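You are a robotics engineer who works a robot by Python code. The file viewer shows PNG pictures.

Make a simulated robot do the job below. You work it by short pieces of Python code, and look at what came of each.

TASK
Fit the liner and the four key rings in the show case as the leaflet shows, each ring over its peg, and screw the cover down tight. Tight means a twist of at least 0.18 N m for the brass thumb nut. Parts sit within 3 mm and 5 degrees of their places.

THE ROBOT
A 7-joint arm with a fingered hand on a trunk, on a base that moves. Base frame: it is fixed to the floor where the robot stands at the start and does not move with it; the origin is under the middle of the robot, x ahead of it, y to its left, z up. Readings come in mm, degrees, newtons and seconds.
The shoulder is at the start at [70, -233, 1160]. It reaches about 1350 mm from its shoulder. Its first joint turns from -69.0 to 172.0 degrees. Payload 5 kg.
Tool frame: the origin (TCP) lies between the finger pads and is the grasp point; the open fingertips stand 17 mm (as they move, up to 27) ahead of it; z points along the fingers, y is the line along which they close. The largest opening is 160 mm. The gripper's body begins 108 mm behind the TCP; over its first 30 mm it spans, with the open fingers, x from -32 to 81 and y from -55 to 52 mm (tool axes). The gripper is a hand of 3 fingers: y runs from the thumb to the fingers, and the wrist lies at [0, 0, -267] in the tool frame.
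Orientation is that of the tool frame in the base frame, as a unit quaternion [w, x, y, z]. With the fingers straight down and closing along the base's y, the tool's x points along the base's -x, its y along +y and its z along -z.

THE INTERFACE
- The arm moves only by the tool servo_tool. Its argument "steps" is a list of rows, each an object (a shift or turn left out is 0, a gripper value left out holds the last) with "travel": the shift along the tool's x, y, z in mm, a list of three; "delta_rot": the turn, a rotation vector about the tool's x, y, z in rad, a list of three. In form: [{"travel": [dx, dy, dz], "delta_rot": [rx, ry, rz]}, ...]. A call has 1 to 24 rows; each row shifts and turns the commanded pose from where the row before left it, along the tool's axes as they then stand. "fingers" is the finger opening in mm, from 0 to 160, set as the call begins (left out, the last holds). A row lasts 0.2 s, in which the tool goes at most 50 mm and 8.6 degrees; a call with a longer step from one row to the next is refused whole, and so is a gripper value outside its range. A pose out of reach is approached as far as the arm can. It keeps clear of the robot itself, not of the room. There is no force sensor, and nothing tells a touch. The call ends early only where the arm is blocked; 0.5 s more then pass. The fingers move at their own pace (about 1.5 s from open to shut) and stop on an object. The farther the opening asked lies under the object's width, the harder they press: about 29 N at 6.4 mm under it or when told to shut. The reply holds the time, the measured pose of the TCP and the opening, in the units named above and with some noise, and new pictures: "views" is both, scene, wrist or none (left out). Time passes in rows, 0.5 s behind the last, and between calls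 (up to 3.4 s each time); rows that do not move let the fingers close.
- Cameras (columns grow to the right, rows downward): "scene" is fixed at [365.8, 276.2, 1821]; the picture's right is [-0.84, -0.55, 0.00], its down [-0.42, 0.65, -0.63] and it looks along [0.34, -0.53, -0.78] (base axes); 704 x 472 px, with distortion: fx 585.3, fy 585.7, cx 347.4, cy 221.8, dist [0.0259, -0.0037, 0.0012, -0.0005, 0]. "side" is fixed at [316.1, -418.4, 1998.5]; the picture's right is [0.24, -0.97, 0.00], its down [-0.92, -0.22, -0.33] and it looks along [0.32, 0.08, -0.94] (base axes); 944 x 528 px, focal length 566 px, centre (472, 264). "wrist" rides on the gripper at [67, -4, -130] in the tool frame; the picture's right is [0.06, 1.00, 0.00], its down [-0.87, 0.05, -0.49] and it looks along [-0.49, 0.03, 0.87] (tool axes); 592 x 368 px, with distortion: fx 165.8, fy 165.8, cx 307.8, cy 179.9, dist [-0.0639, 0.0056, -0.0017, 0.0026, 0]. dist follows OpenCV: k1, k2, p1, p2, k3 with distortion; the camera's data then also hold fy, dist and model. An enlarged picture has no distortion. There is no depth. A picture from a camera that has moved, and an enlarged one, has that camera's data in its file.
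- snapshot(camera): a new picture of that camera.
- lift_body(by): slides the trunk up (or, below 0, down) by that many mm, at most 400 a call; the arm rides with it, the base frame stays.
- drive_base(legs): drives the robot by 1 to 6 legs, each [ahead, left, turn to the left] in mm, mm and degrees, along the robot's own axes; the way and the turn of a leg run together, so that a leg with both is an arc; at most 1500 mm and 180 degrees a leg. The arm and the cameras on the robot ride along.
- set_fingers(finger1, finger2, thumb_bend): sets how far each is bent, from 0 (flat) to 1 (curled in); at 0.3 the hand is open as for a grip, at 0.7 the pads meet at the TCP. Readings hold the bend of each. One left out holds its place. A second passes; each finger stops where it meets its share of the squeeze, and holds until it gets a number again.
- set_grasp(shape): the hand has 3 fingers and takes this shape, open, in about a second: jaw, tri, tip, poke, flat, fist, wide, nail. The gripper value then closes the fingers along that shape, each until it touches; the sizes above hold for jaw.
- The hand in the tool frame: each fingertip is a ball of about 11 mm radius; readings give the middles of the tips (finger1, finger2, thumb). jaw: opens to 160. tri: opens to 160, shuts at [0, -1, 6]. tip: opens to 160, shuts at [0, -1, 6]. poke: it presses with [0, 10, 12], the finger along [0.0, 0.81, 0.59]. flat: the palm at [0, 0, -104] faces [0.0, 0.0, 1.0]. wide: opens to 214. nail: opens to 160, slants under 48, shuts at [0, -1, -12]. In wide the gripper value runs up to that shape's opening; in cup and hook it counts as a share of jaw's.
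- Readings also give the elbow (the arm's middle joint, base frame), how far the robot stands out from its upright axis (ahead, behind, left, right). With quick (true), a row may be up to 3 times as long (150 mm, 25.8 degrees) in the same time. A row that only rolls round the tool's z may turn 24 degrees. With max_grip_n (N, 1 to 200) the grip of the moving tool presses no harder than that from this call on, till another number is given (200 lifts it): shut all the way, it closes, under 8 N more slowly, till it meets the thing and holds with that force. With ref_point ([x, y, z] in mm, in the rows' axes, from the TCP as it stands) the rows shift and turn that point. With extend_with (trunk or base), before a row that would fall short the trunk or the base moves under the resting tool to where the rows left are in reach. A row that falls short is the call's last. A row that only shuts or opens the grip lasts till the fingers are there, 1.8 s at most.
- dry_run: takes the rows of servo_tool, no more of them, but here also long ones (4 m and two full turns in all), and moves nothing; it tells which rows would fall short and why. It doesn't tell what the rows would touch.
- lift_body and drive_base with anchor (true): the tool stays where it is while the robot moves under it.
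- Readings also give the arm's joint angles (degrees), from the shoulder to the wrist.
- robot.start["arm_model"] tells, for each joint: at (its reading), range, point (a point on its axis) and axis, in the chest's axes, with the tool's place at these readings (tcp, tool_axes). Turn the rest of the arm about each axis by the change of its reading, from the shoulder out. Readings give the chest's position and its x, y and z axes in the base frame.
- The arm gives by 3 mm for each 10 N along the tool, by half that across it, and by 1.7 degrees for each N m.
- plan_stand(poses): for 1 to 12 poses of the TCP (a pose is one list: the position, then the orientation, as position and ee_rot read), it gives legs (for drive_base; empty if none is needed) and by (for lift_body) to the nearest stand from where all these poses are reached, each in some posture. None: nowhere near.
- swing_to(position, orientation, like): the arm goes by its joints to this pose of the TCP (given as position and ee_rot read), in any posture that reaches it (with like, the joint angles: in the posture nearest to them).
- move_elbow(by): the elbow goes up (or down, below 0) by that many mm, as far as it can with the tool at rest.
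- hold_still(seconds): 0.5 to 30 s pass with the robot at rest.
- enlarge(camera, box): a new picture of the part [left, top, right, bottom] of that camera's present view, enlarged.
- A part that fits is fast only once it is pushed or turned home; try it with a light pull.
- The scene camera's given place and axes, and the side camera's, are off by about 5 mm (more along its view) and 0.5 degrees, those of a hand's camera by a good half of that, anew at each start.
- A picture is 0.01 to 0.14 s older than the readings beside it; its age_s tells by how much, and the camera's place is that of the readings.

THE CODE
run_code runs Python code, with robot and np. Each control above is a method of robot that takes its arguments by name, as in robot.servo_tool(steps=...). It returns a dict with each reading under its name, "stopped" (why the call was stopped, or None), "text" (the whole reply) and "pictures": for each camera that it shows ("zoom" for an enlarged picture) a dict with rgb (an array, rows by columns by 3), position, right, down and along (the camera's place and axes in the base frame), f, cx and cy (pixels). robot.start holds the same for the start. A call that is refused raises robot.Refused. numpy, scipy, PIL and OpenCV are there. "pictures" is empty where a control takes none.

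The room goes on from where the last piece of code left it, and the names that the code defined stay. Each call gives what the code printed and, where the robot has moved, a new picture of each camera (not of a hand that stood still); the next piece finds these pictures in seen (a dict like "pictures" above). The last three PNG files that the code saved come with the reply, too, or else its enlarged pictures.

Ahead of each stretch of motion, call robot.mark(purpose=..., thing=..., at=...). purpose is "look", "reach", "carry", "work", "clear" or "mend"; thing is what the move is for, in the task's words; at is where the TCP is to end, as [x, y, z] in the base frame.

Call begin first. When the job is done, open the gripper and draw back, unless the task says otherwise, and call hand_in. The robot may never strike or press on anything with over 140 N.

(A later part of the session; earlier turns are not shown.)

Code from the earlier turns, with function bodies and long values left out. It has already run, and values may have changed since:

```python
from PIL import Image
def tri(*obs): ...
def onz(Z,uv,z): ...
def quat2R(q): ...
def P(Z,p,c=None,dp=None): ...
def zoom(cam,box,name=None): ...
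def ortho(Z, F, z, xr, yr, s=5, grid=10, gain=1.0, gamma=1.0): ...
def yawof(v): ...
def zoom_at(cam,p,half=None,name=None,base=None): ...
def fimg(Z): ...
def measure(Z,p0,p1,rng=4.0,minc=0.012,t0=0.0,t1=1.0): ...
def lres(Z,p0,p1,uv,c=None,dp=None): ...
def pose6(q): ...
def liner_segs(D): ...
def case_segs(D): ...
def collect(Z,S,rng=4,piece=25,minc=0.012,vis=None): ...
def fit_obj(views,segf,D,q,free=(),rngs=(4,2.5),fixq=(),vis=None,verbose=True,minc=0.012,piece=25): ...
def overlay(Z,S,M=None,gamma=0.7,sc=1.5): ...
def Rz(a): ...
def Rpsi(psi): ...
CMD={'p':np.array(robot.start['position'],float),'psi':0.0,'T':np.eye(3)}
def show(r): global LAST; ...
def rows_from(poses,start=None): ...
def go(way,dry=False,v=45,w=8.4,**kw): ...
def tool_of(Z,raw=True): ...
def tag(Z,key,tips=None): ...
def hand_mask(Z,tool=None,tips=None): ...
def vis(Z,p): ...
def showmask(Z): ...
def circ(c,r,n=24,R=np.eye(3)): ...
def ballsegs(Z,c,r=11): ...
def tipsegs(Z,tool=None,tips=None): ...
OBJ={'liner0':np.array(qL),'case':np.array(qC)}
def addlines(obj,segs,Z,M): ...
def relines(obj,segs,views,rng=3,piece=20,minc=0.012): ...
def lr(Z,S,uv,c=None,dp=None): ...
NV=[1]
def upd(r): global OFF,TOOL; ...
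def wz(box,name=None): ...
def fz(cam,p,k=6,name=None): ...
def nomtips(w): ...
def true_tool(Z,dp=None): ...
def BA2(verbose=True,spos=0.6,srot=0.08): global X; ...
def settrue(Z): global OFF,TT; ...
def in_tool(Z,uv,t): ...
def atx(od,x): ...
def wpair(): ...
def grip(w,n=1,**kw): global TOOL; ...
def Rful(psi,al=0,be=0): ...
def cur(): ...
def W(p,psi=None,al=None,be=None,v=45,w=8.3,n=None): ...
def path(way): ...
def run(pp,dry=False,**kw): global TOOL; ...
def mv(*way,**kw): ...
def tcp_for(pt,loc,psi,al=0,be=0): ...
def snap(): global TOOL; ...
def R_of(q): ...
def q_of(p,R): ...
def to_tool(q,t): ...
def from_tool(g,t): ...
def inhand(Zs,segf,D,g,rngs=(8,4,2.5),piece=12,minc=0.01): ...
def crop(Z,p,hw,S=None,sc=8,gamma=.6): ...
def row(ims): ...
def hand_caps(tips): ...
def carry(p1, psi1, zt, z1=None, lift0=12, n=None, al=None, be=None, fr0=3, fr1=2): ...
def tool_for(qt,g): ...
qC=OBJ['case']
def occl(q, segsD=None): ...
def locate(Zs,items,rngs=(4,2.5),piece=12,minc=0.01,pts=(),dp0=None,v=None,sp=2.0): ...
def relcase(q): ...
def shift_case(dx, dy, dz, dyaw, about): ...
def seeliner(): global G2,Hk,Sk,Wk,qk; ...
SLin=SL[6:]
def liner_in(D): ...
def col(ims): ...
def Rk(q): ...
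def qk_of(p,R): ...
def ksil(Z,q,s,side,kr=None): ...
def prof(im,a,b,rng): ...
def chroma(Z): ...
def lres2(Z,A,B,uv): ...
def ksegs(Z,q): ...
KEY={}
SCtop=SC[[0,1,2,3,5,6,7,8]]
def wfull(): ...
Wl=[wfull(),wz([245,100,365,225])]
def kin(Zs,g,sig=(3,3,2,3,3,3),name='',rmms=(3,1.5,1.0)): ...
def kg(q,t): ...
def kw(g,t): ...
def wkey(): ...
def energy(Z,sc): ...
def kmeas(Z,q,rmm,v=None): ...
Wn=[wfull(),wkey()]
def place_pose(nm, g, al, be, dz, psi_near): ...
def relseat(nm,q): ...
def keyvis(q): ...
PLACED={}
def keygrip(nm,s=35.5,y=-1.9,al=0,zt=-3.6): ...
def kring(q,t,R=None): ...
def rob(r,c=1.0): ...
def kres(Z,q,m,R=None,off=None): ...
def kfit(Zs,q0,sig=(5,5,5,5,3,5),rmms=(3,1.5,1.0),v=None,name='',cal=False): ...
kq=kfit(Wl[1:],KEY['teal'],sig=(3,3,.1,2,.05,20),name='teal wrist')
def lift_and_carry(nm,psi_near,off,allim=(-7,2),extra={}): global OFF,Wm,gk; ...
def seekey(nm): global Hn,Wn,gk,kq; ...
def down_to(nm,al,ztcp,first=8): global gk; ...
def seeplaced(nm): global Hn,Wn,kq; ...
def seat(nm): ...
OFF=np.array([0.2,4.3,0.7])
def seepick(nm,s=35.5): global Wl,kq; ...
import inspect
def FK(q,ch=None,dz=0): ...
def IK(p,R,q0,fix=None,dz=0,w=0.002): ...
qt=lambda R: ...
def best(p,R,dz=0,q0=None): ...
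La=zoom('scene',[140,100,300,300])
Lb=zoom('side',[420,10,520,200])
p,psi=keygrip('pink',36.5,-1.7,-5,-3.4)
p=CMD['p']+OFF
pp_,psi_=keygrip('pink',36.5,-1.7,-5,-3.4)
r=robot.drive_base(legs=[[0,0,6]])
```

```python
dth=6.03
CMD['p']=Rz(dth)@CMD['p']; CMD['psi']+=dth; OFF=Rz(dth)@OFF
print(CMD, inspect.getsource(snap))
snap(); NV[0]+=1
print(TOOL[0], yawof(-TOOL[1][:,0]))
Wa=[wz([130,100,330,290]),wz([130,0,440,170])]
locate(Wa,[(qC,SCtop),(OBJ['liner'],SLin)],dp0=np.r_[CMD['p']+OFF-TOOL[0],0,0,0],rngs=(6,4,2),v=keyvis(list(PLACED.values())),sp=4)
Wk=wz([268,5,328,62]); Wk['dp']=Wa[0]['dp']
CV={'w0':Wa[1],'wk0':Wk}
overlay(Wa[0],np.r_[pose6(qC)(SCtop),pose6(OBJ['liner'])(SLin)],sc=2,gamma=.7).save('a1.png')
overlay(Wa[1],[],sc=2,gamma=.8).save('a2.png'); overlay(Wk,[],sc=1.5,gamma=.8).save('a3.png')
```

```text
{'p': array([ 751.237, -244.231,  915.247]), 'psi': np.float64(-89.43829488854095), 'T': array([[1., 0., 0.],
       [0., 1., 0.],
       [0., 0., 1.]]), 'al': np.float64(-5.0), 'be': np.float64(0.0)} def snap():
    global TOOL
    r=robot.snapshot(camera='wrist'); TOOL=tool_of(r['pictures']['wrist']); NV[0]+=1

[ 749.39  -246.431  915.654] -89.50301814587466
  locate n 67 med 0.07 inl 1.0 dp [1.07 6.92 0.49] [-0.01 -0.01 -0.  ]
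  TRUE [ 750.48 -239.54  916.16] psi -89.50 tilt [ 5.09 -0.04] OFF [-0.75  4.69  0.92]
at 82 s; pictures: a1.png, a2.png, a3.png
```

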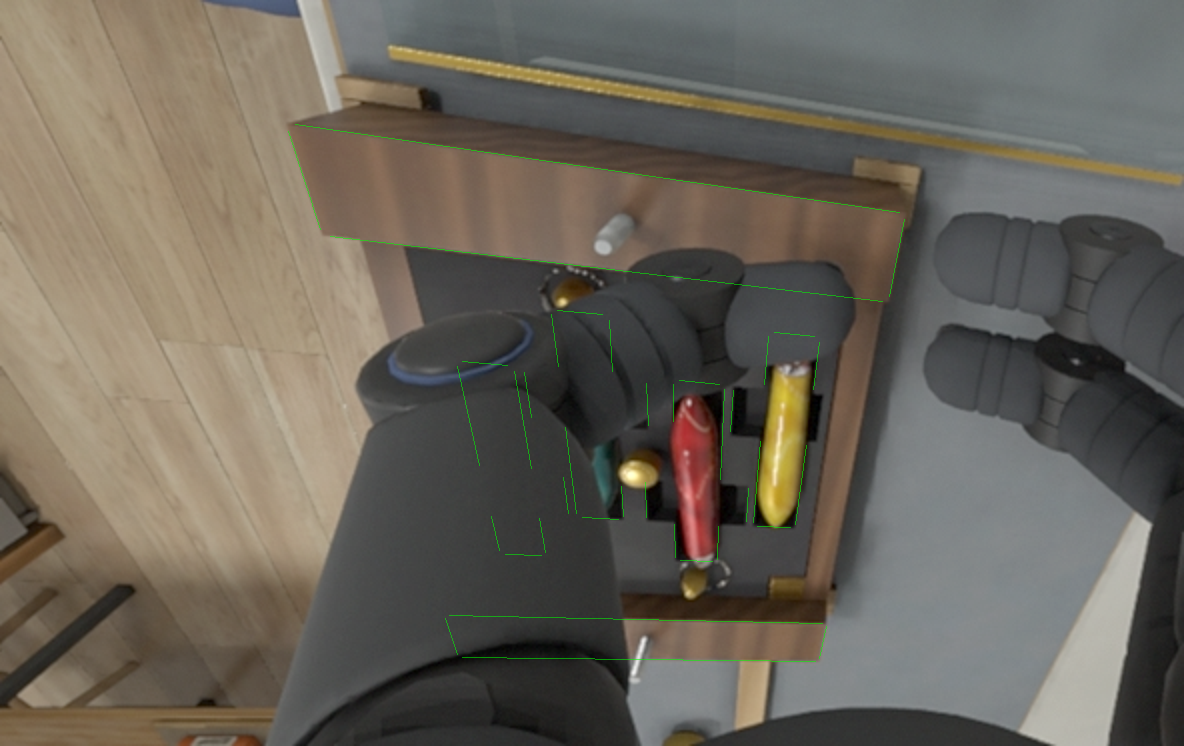

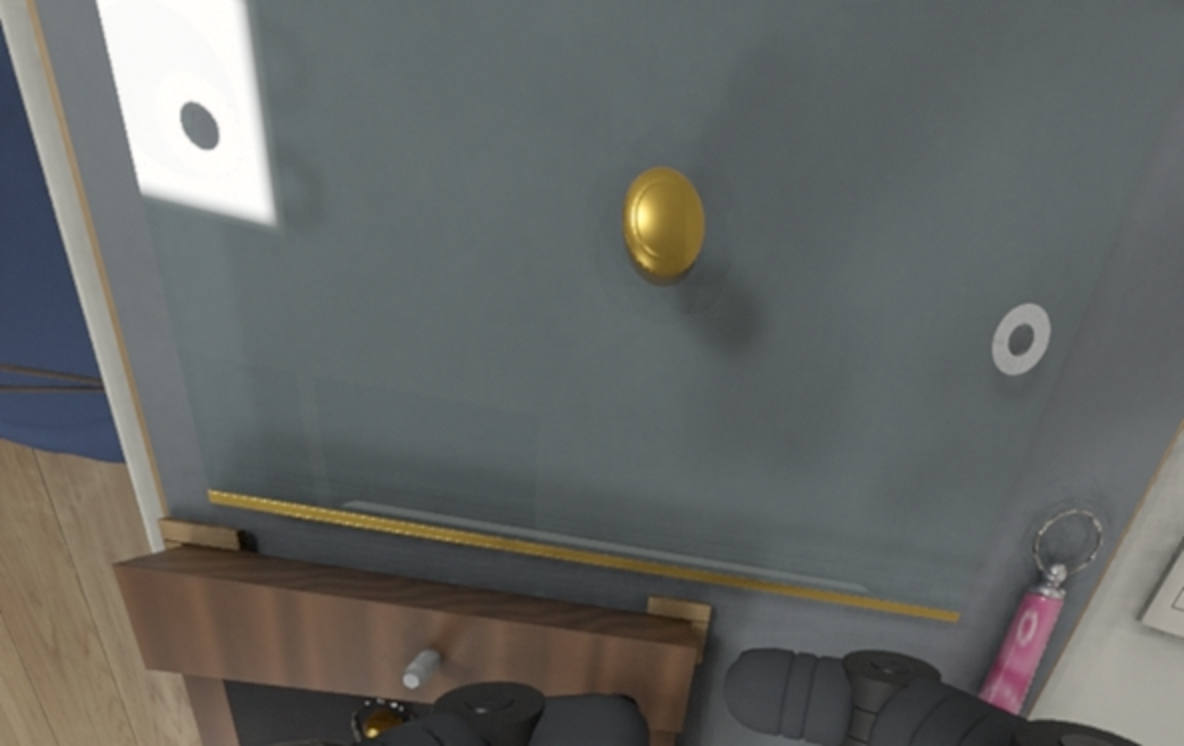

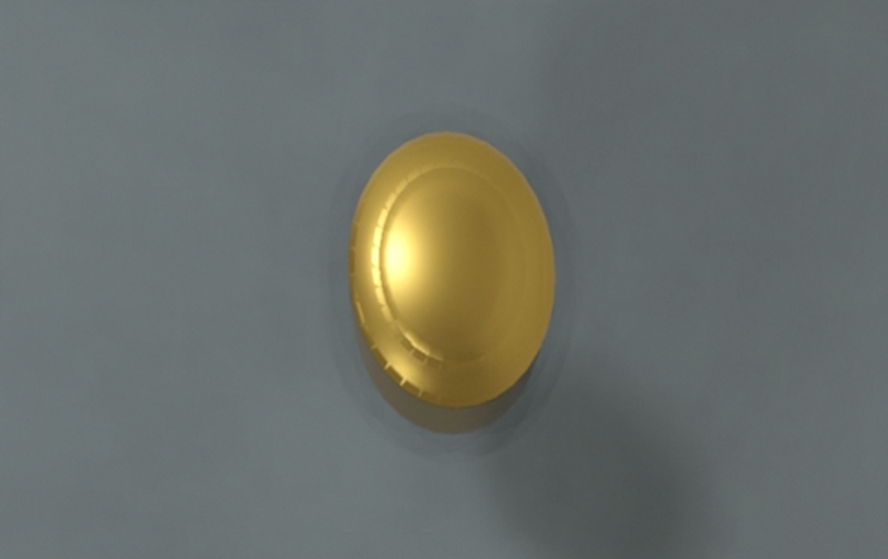

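```python
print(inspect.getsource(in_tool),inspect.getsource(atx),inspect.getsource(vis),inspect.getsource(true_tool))
Wt=Wn[1]; tt=Hn['tool']
def T_(a,b):
    p,e=tri((Wt,np.array(a)/2),(Hn,np.array(b)/2)); print((tt[1].T@(p-tt[0])).round(1),e.round(2))
T_((296,382),(921,532)); T_((900,329),(443,313)); T_((30,487),(1046,489))
print('strip ends',onz(Wa[1],(958/2,617/2),866.7),onz(Wa[1],(210/2,496/2),866.7))
print('eyes',onz(Wa[1],(1021/2,340/2),866.7),onz(Wa[1],(200/2,125/2),866.7))
Hc=fz('scene',np.array([850,-222,866.]),6); overlay(Hc,[],sc=2,gamma=.7).save('a1.png')
```

```text
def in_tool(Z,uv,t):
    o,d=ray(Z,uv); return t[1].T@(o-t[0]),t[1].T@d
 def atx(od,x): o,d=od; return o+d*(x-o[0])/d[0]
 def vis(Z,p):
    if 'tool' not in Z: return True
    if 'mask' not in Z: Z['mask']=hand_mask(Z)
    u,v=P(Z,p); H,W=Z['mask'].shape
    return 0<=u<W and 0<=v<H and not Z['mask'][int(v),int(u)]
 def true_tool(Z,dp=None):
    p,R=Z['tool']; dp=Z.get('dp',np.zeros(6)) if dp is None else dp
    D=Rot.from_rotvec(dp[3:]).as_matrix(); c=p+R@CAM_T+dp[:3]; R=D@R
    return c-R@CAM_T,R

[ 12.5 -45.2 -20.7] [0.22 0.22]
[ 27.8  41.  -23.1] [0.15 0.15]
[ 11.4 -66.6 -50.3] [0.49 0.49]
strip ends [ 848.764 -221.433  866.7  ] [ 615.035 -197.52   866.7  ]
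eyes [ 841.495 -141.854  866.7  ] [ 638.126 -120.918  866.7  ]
at 82 s; pictures: a1.png
```

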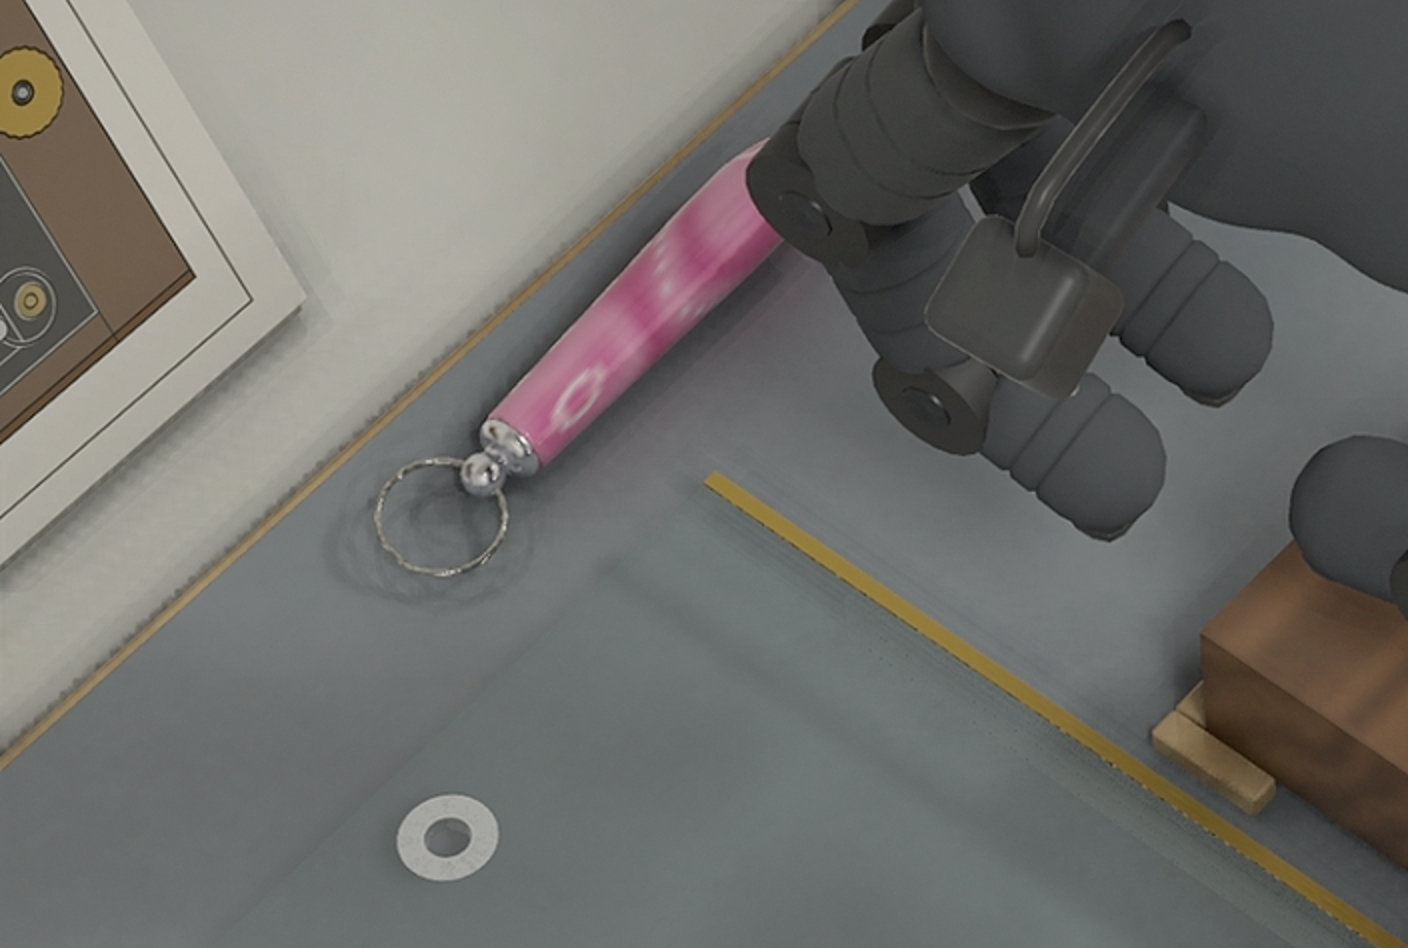

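```python
p,psi=keygrip('pink',44.5,-1.7,-5,-3.4); OFF=np.array([-0.3,4.2,0.8])
ph=p+[0,0,22]; pc=CMD['p']+OFF
way=[W(pc+(ph-pc)*0.12*np.array([1,1,0]),CMD['psi']+(psi-CMD['psi'])*0.15,n=1),W(pc+(ph-pc)*np.array([.7,.7,.3]),CMD['psi']+(psi-CMD['psi'])*0.7,n=2),W(pc+(ph-pc)*np.array([.94,.94,.7]),psi,n=1),W(ph,n=1)]
if 'every row' in mv(*way,dry=True)['text']:
    mv(*way,fingers=20)
    seepick('pink',44.5)
```

```text
every row is in reach
fingertips at the last pose, as now bent (base frame): [[902.0, -231.0, 890.0], [900.0, -261.0, 890.0], [862.0, -243.0, 888.0]]
t 83.2 pos [883.1, -245.7, 875.4] cmd [ 886.1 -244.7  876. ] psi -94.07/-94.06 tilt [ 5.08 -0.58] w 19.3 stop None
  tips [[14.6, 21.1, -11.6], [-14.9, 20.2, -11.0], [0.1, -21.6, -12.6]] bend [0.7, 0.7, 0.56] q [-56.5, 144.0, 43.5, 95.1, -60.5, 19.3, 154.7]
  cam-tool [ 885.5 -244.7  877. ] off [-0.6 -0.   0.9]
  locate n 21 med 0.23 inl 0.95 dp [3.62 5.73 0.19] [-0.01  0.05 -0.  ]
  TRUE [ 888.97 -239.01  877.16] psi -93.95 tilt [ 5.15 -0.67] OFF [2.87 5.67 1.11]
  key pink [ 887.88 -195.81  856.95  -94.13    1.57    8.13] n [(32, 38)] med 0.48 
[ 886.966 -195.963  856.875  -94.062    1.56     9.46 ]
  grip point in tool [-1.36 -5.91 18.54]
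at 83 s; pictures: scene, wrist, side, a1.png
```

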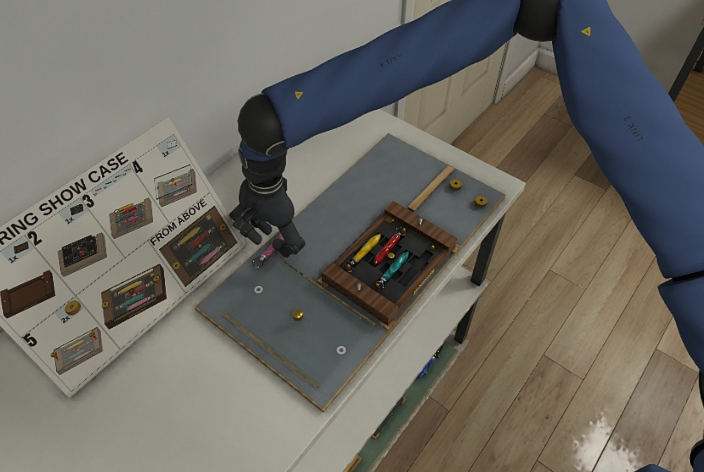

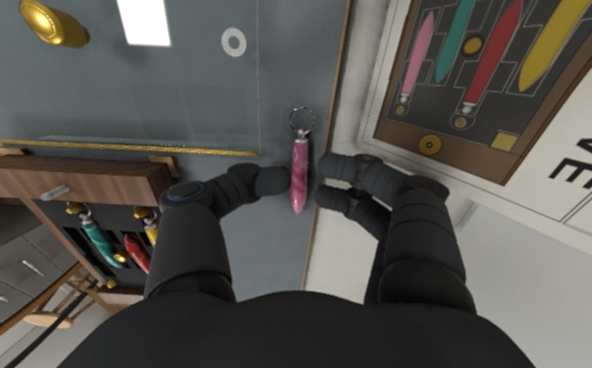

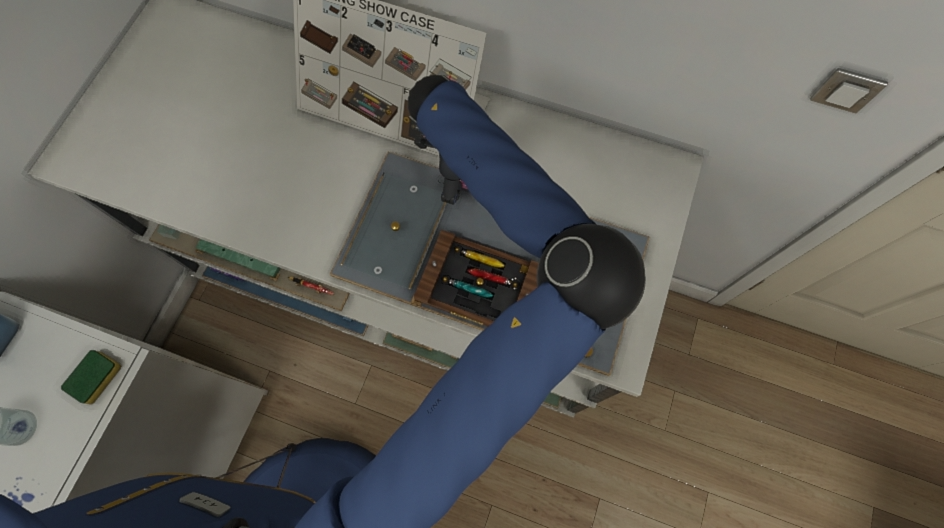

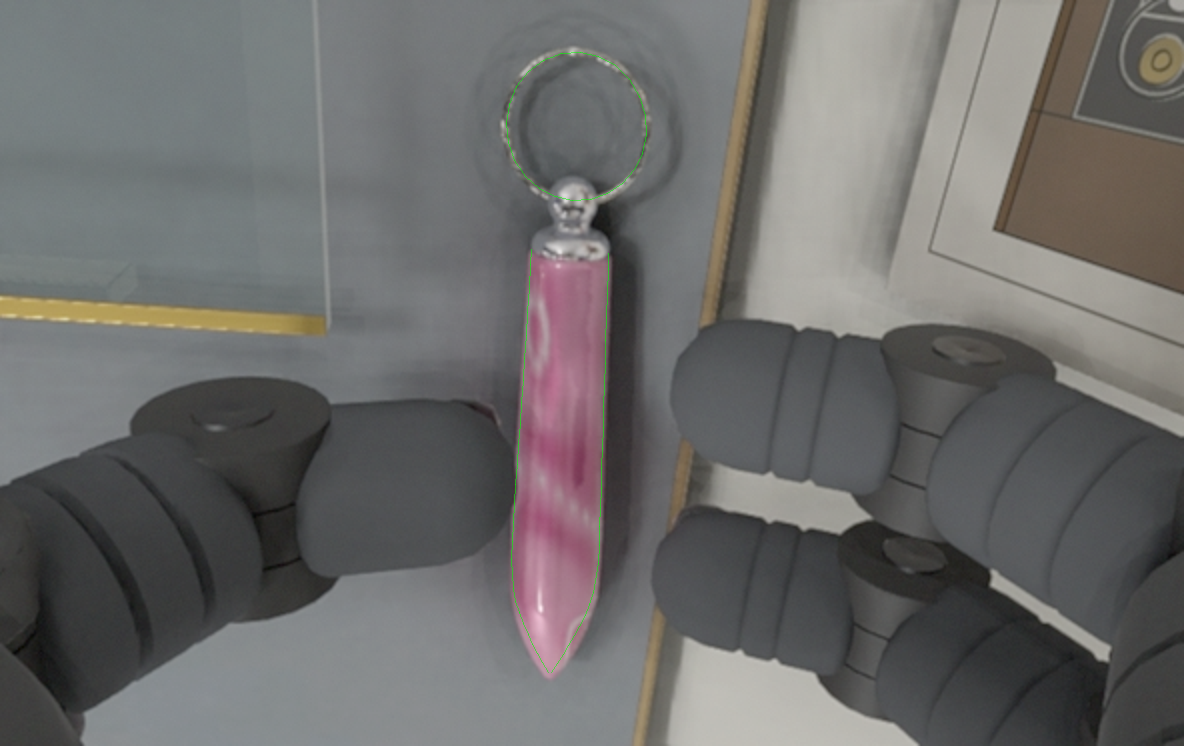

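```python
Wk1=wz([10,0,100,60]); Wk1['dp']=Wl[0]['dp']; CV['wk1']=Wk1; CV['w1']=Wl[0]
We1=wz([205,15,265,70]); We1['dp']=Wl[0]['dp']; CV['we1']=We1
KEY['pink']=kq.copy()
p,psi=keygrip('pink',44.5,-1.7,-5,-3.4); print(p,psi)
mv(W(p+[0,0,9],psi),W(p,n=2))
Wm=wkey(); gk=kin([Wm],kg(KEY['pink'],(p,Rful(psi,-5))),sig=(3,3,.5,2,.1,5))
print('grip pt',(gk[0]+44.5*gk[1][:,0]).round(2))
overlay(Wm,ksegs(Wm,kw(gk,TOOL)),sc=2,gamma=.6).save('a1.png'); overlay(Wk1,[],sc=1.5,gamma=.8).save('a2.png')
```

```text
[ 886.659 -240.322  854.933] -94.13180998682886
t 84.1 pos [879.8, -244.9, 853.0] cmd [ 883.8 -246.   853.8] psi -94.06/-94.13 tilt [ 5.17 -0.51] w 19.3 stop None
  tips [[14.6, 21.1, -11.6], [-14.9, 20.2, -11.0], [0.1, -21.6, -12.6]] bend [0.7, 0.7, 0.56] q [-57.8, 143.7, 43.2, 95.7, -59.2, 17.6, 155.2]
  cam-tool [ 881.7 -245.6  854.2] off [-2.1  0.4  0.4]
  key  [ 883.65 -200.92  856.96  -94.03    1.98   12.96] n [(45, 38)] med 0.6 
  in hand: ring [44.66 -0.9  -3.13] s36 [ 8.67 -0.81 -4.17] yaw,pitch,roll [0.14 1.66 7.76]
grip pt [ 0.17 -0.78 -4.42]
at 84 s; pictures: scene, wrist, side, a1.png, a2.png
```

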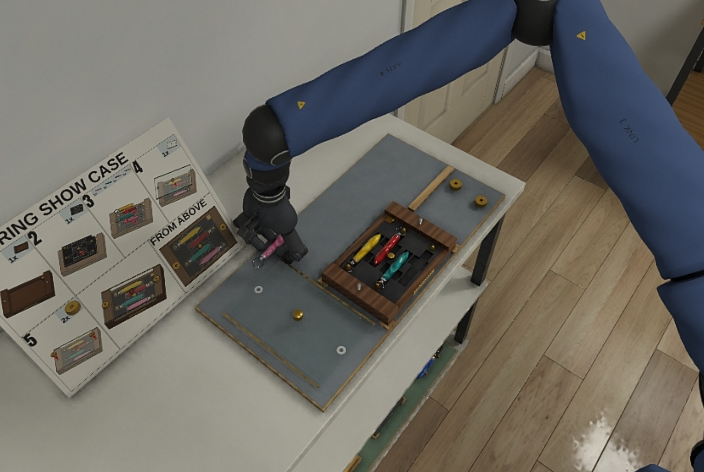

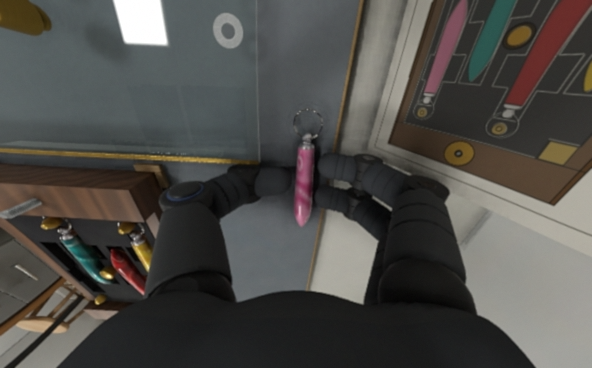

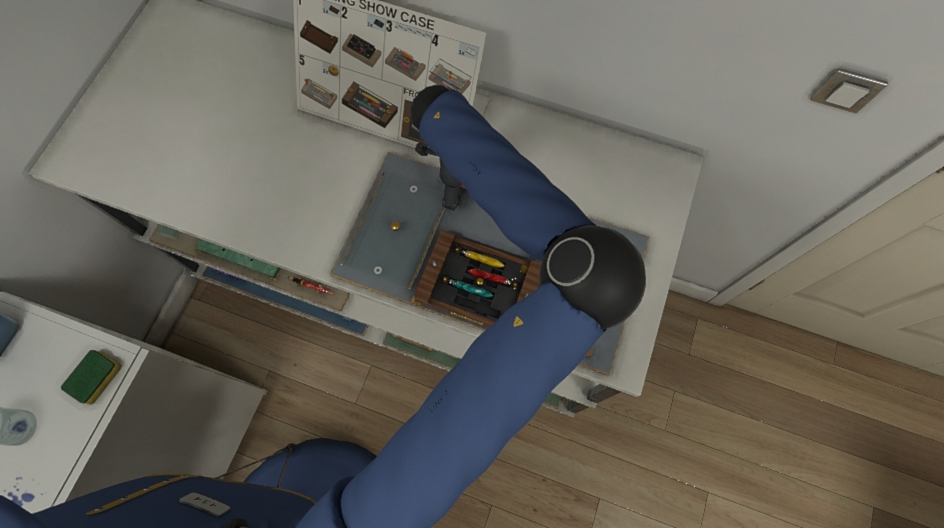

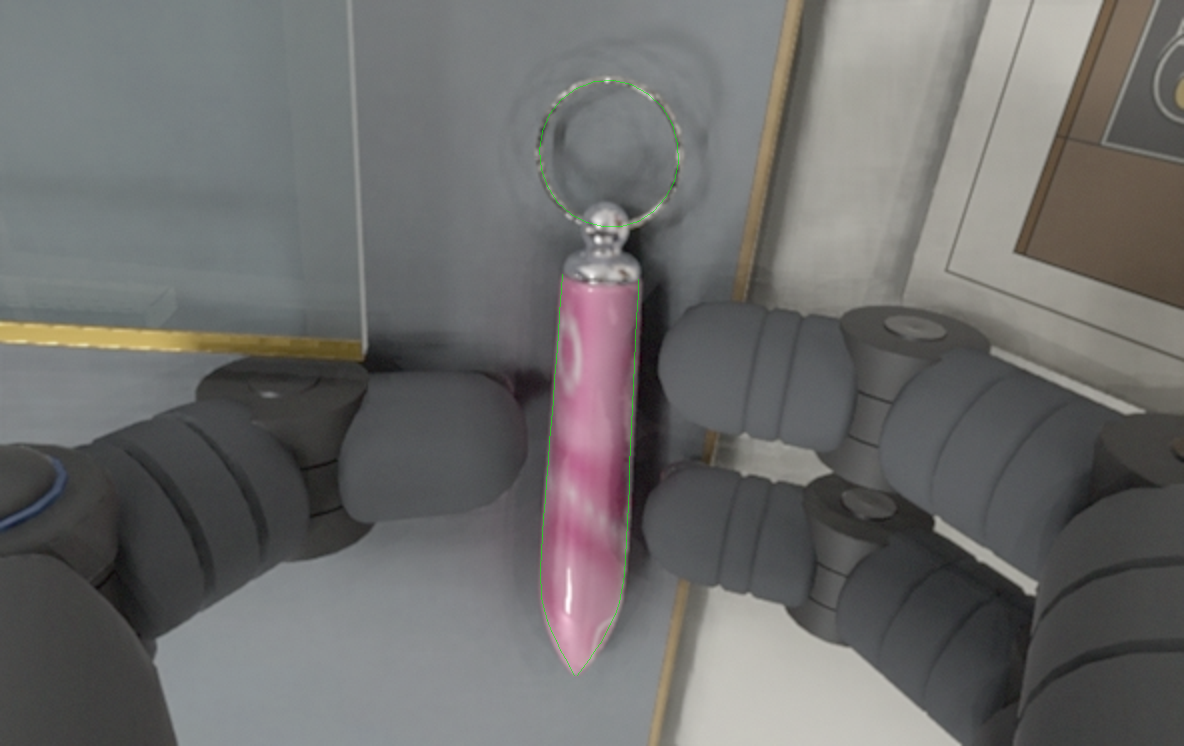

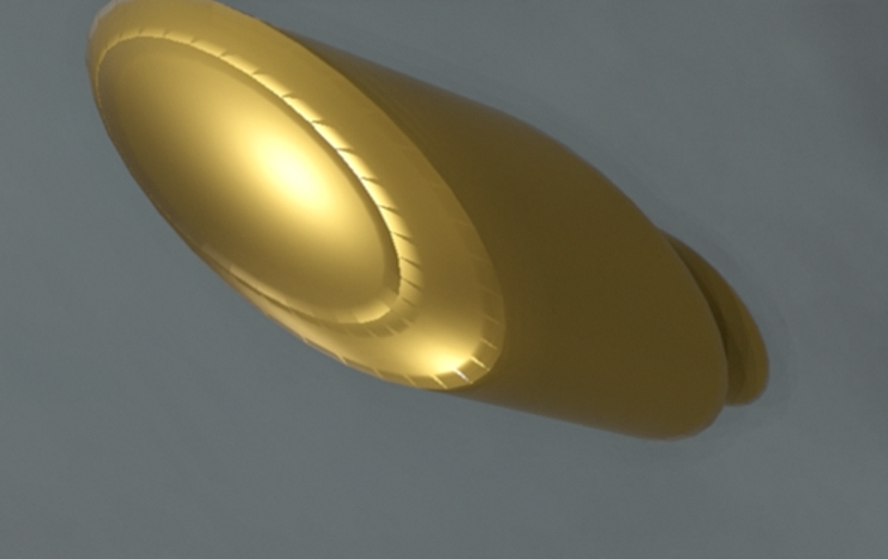

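```python
R=Rful(CMD['psi'],CMD['al'])
mv(W(CMD['p']+OFF+R@np.array([0,0.9,-0.4]),n=1))
Wm=wkey(); gk=kin([Wm],gk,sig=(3,3,.5,2,.1,5)); gp=(gk[0]+44.5*gk[1][:,0]); print('grip pt',gp.round(2))
if -2.4<gp[1]<-1.1:
    grip(0,max_grip_n=6)
    Wm=wkey(); gk=kin([Wm],gk,sig=(3,3,1,2,.3,15))
overlay(Wm,ksegs(Wm,kw(gk,TOOL)),sc=2,gamma=.6).save('a1.png')
```

```text
t 84.7 pos [881.8, -245.8, 853.8] cmd [ 884.6 -246.1  854.3] psi -94.06/-94.13 tilt [ 5.17 -0.51] w 19.3 stop None
  tips [[14.6, 21.1, -11.6], [-14.9, 20.2, -11.0], [0.1, -21.6, -12.6]] bend [0.7, 0.7, 0.56] q [-57.8, 143.7, 43.1, 95.5, -59.2, 17.7, 155.1]
  cam-tool [ 884.3 -245.1  855.5] off [-0.3  1.   1.2]
  key  [ 884.97 -199.51  858.94  -93.88    1.96   14.93] n [(41, 38)] med 0.54 
  in hand: ring [45.48 -2.07 -3.84] s36 [ 9.49 -1.97 -4.91] yaw,pitch,roll [0.15 1.71 9.67]
grip pt [ 1.   -1.95 -5.17]
t 85.8 pos [881.8, -245.7, 853.7] cmd [ 884.6 -246.1  854.3] psi -94.06/-94.13 tilt [ 5.17 -0.51] w 8.3 stop None
  tips [[15.0, 13.6, -12.5], [-14.7, 13.6, -12.3], [-0.6, -17.5, -13.3]] bend [0.73, 0.73, 0.59] q [-57.8, 143.8, 43.1, 95.5, -59.2, 17.7, 155.1]
  key  [ 885.07 -199.99  858.75  -94.92    2.1    16.83] n [(28, 37)] med 0.37 
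  in hand: ring [44.94 -1.91 -3.73] s36 [ 8.96 -2.46 -4.94] yaw,pitch,roll [-0.87  1.94 11.58]
at 86 s; pictures: scene, wrist, side, a1.png
```

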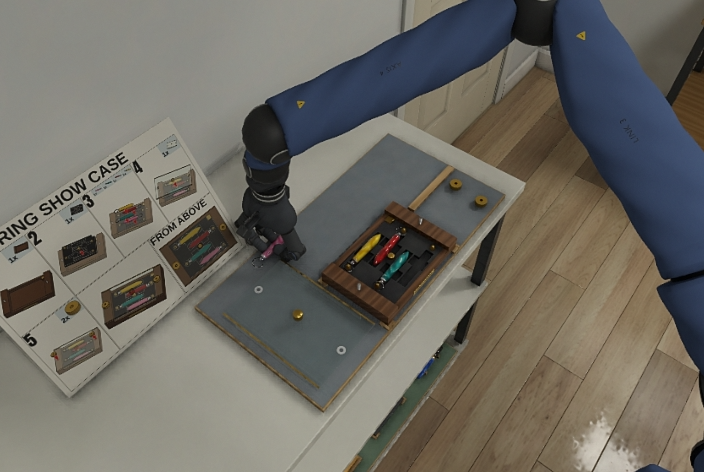

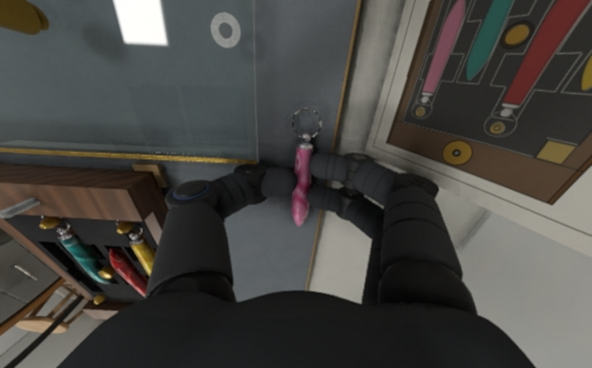

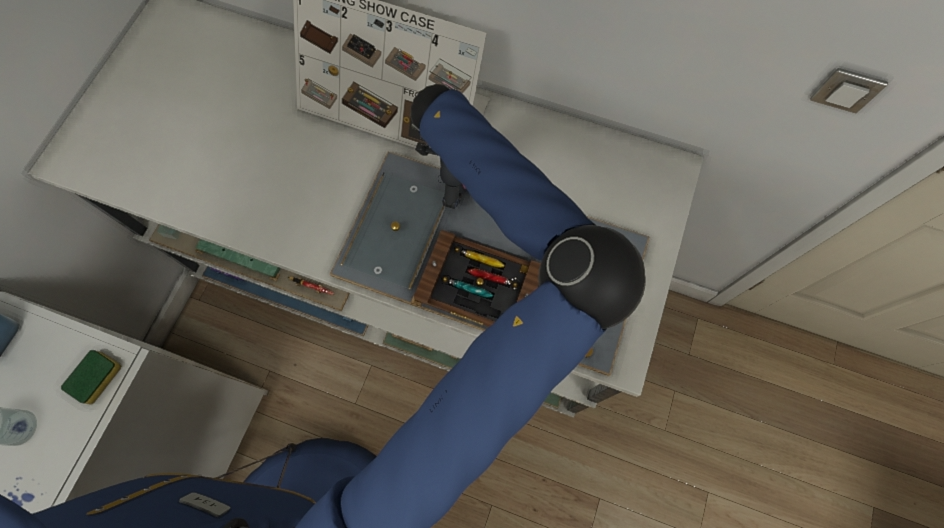

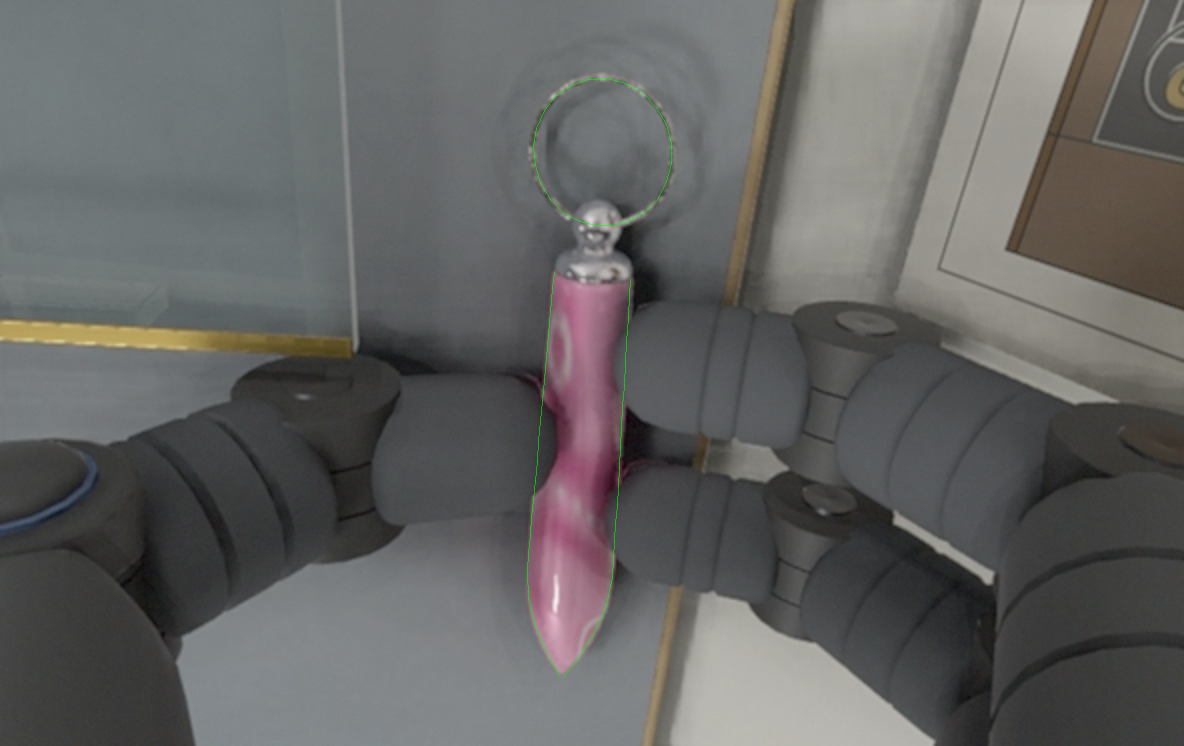

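```python
robot.mark(purpose='carry',thing='pink key ring',at=[float(v) for v in (seat('pink')[:3]+45*Rk(seat('pink'))[:,0])])
lift_and_carry('pink',84,[-2.3,4.2,0.5],allim=(2,6))
```

```text
t 86.6 pos [881.6, -244.9, 869.8] cmd [ 884.6 -246.1  870.3] psi -94.06/-94.13 tilt [ 5.25 -0.43] w 7.7 stop None
  tips [[15.0, 13.6, -12.5], [-14.7, 13.6, -12.3], [-0.3, -15.8, -13.1]] bend [0.73, 0.73, 0.59] q [-56.6, 143.8, 43.2, 95.6, -59.9, 18.7, 155.0]
  cam-tool [ 882.7 -244.9  870.9] off [-1.9  1.1  0.6]
  key  [ 883.99 -199.87  873.28  -95.13    2.87   15.37] n [(26, 38)] med 0.55 
  in hand: ring [45.01 -1.63 -2.76] s36 [ 9.05 -2.19 -4.48] yaw,pitch,roll [-0.89  2.75 10.12]
every row is in reach
fingertips at the last pose, as now bent (base frame): [[590.0, -374.0, 893.0], [592.0, -344.0, 893.0], [620.0, -361.0, 898.0]]
t 91.5 pos [605.6, -359.8, 883.0] cmd [ 609.1 -360.4  882.7] psi 84.30/84.48 tilt [ 6.2  -0.87] w 6.8 stop None
  tips [[15.1, 13.3, -11.3], [-14.7, 13.6, -12.3], [-0.3, -15.8, -13.1]] bend [0.73, 0.73, 0.59] q [-27.1, 127.5, 18.2, 133.1, -55.8, 8.2, -15.7]
  cam-tool [ 606.8 -359.7  885.6] off [-2.3  0.8  2.9]
  key  [ 603.43 -404.49  888.26   84.26    2.91    7.59] n [(20, 38)] med 0.68 
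  in hand: ring [44.92 -1.43 -2.47] s36 [ 8.96 -1.62 -4.29] yaw,pitch,roll [-0.3   2.9  13.91]
  locate n 63 med 0.14 inl 1.0 dp [-1.92  2.29 -3.29] [-0.05 -0.03  0.02]
  TRUE [ 604.92 -357.5   882.31] psi 84.26 tilt [ 6.3  -0.68] OFF [-4.16  2.94 -0.42]
  vs seat: ring [-1.32  2.08 13.05] s36 [-1.36  2.33 14.85] s77 [-1.42  2.62 16.9 ] yaw 0.40 pitch 2.86 roll 7.6
  key both [ 601.69 -402.07  883.31   83.68    3.22    1.88] n [(21, 38), (29, 23)] med 0.45 
  vs seat: ring [-1.08  1.98 11.39] s36 [-1.13  1.85 13.42] s77 [-1.2   1.7  15.72] yaw -0.21 pitch 3.22 roll 1.9
at 91 s; pictures: scene, wrist, side, a3.png, a1.png, a2.png
```

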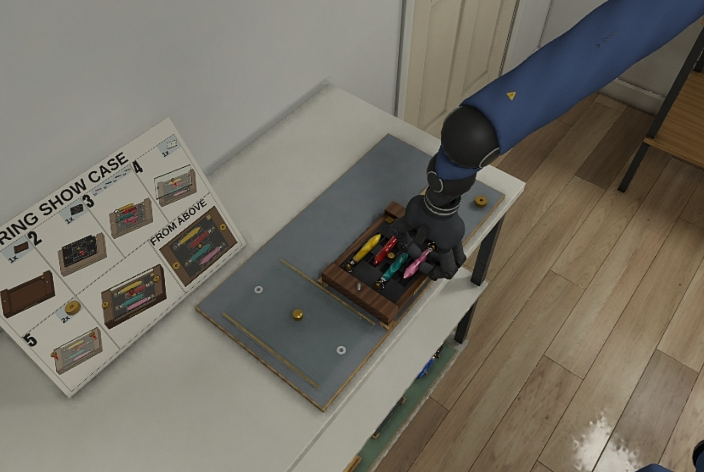

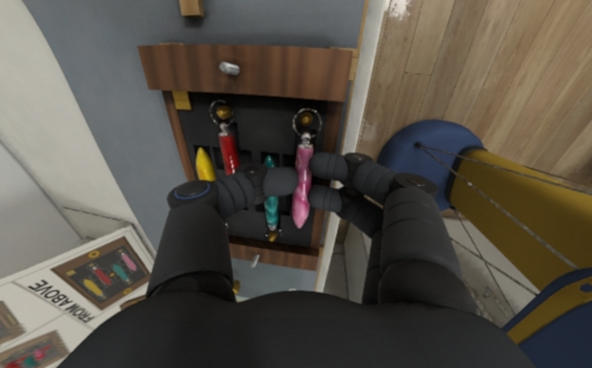

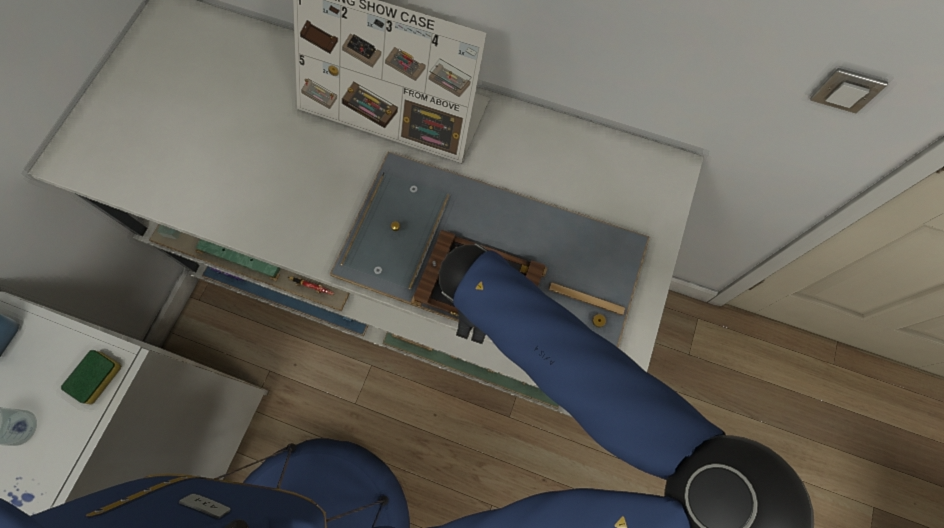

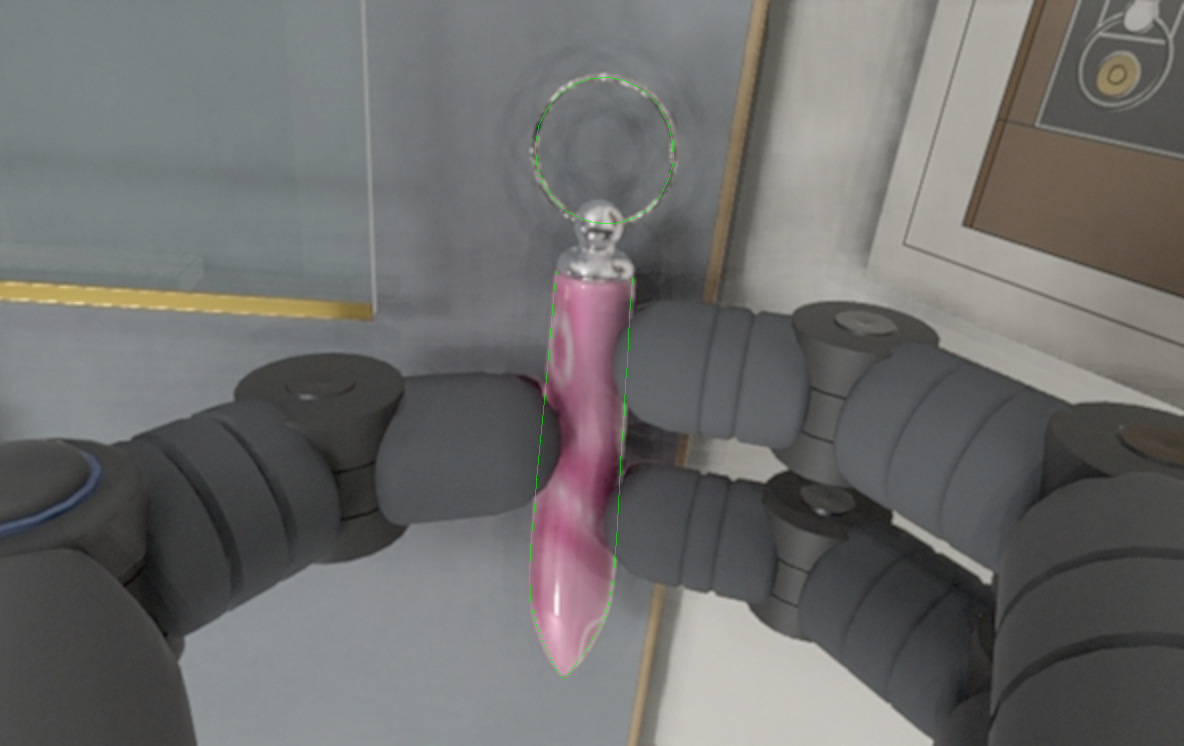

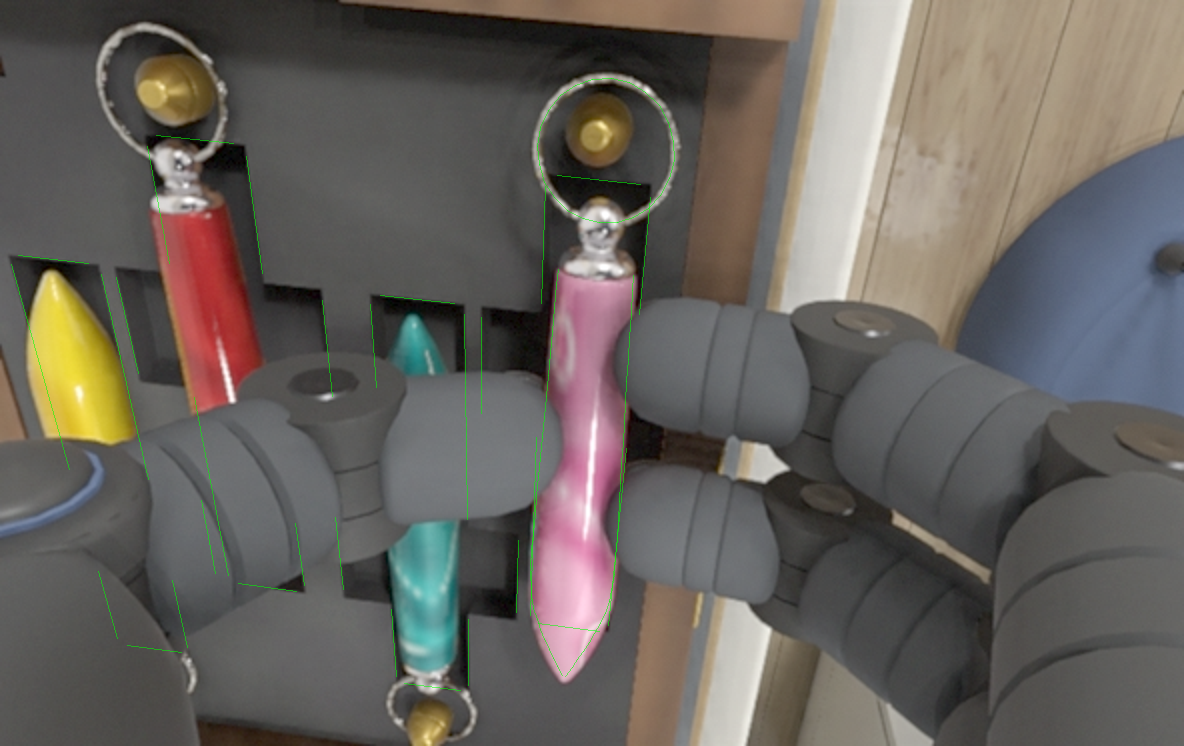

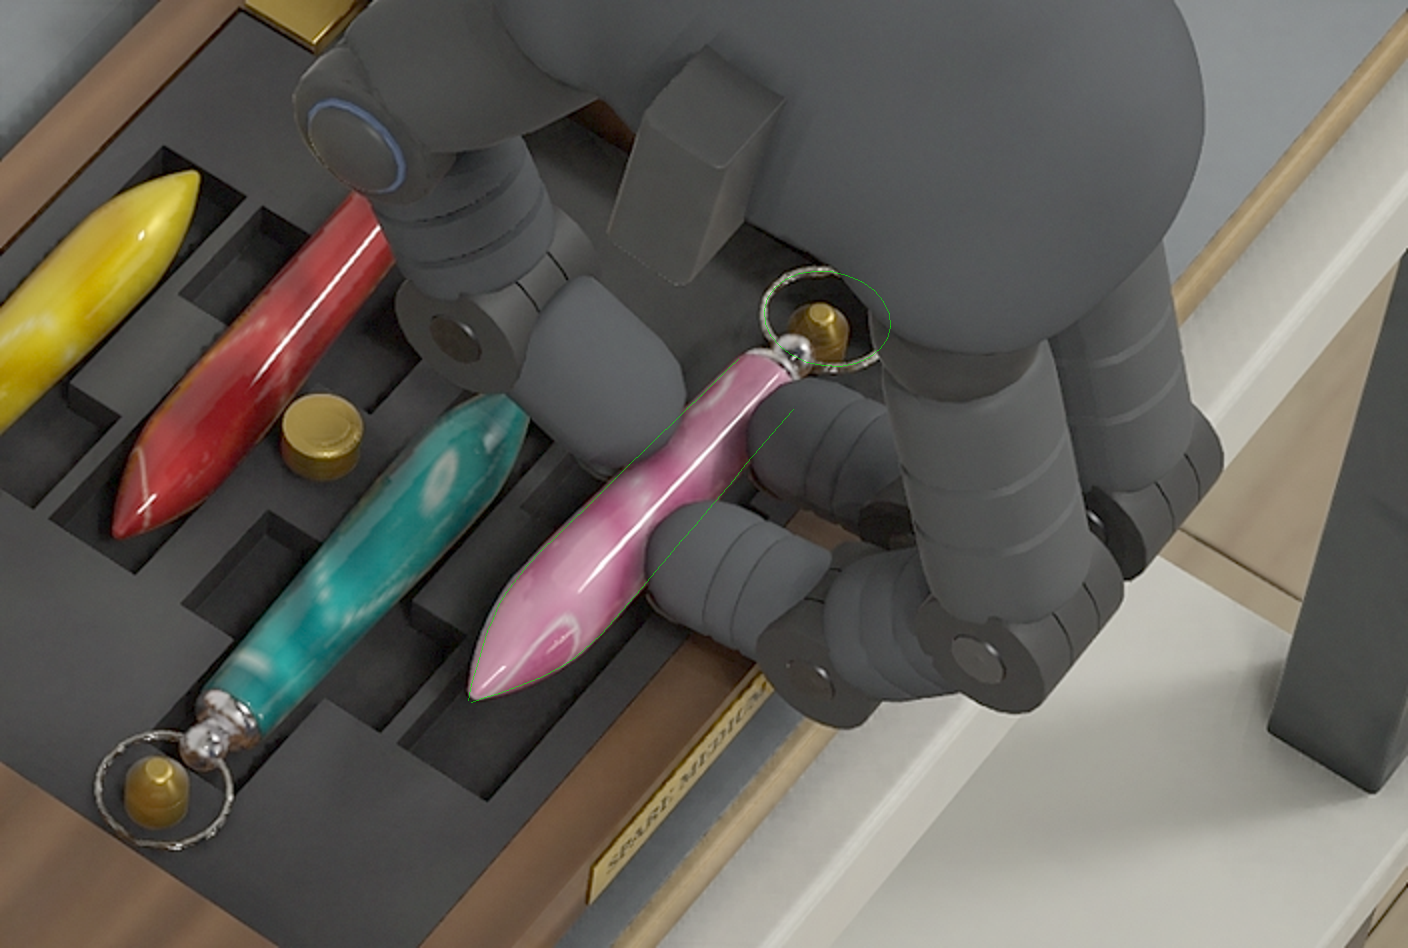

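```python
kq=(kq+kw(gk,TT))/2; relseat('pink',kq)
if down_to('pink',6,2.6):
    robot.mark(purpose='clear',thing='pink key ring',at=[float(v) for v in CMD['p']+OFF])
    grip(17); seeplaced('pink')
```

```text
vs seat: ring [-1.2   2.03 12.22] s36 [-1.25  2.09 14.13] s77 [-1.31  2.16 16.31] yaw 0.10 pitch 3.04 roll 4.7
t 92.7 pos [606.7, -359.3, 874.8] cmd [ 611.3 -359.7  873.8] psi 84.30/84.38 tilt [ 6.2  -0.87] w 6.8 stop None
  tips [[15.1, 13.3, -11.3], [-14.7, 13.6, -12.3], [-0.3, -15.8, -13.1]] bend [0.73, 0.73, 0.59] q [-28.4, 127.7, 18.3, 132.8, -55.1, 7.4, -15.7]
  cam-tool [ 609.8 -358.4  874.3] off [-1.5  1.3  0.4]
  key  [ 606.66 -403.01  875.91   84.62    3.02    3.98] n [(20, 38)] med 0.55 
  in hand: ring [44.73 -1.43 -1.39] s36 [ 8.79 -1.49 -3.37] yaw,pitch,roll [-0.1   3.15 10.15]
  locate n 63 med 0.14 inl 0.98 dp [-3.24  1.89 -0.41] [ 0.05 -0.11 -0.08]
  TRUE [ 606.86 -356.4   873.96] psi 84.30 tilt [ 6.22 -0.68] OFF [-4.42  3.31  0.12]
  vs seat: ring [0.17 0.11 3.63] s36 [0.11 0.53 5.57] s77 [0.05 1.   7.77] yaw 0.67 pitch 3.08 roll 3.9
  key both [ 603.69 -400.92  874.83   84.09    3.57    0.47] n [(21, 38), (29, 20)] med 0.61 
  vs seat: ring [0.28 0.12 2.92] s36 [0.21 0.25 5.16] s77 [0.13 0.4  7.71] yaw 0.21 pitch 3.57 roll 0.5
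t 93.8 pos [606.7, -359.3, 874.8] cmd [ 611.3 -359.7  873.8] psi 84.30/84.38 tilt [ 6.2  -0.87] w 15.8 stop None
  tips [[15.8, 18.8, -11.2], [-14.8, 18.3, -11.6], [-0.3, -20.2, -12.8]] bend [0.71, 0.71, 0.57] q [-28.4, 127.6, 18.3, 132.8, -55.1, 7.4, -15.7]
  locate n 65 med 0.14 inl 0.97 dp [-3.57  2.03 -0.79] [ 0.05 -0.12 -0.09]
  TRUE [ 606.53 -356.34  873.48] psi 84.28 tilt [ 6.21 -0.67] OFF [-4.75  3.37 -0.35]
  key both [ 604.02 -400.72  872.14   83.84    0.36   -0.09] n [(34, 36), (36, 23)] med 0.59 
  vs seat: ring [ 0.52 -0.19  0.22] s36 [ 0.52 -0.21  0.45] s77 [ 0.52 -0.24  0.71] yaw -0.04 pitch 0.36 roll -0.1
at 94 s; pictures: scene, wrist, side, a1.png, a2.png
```

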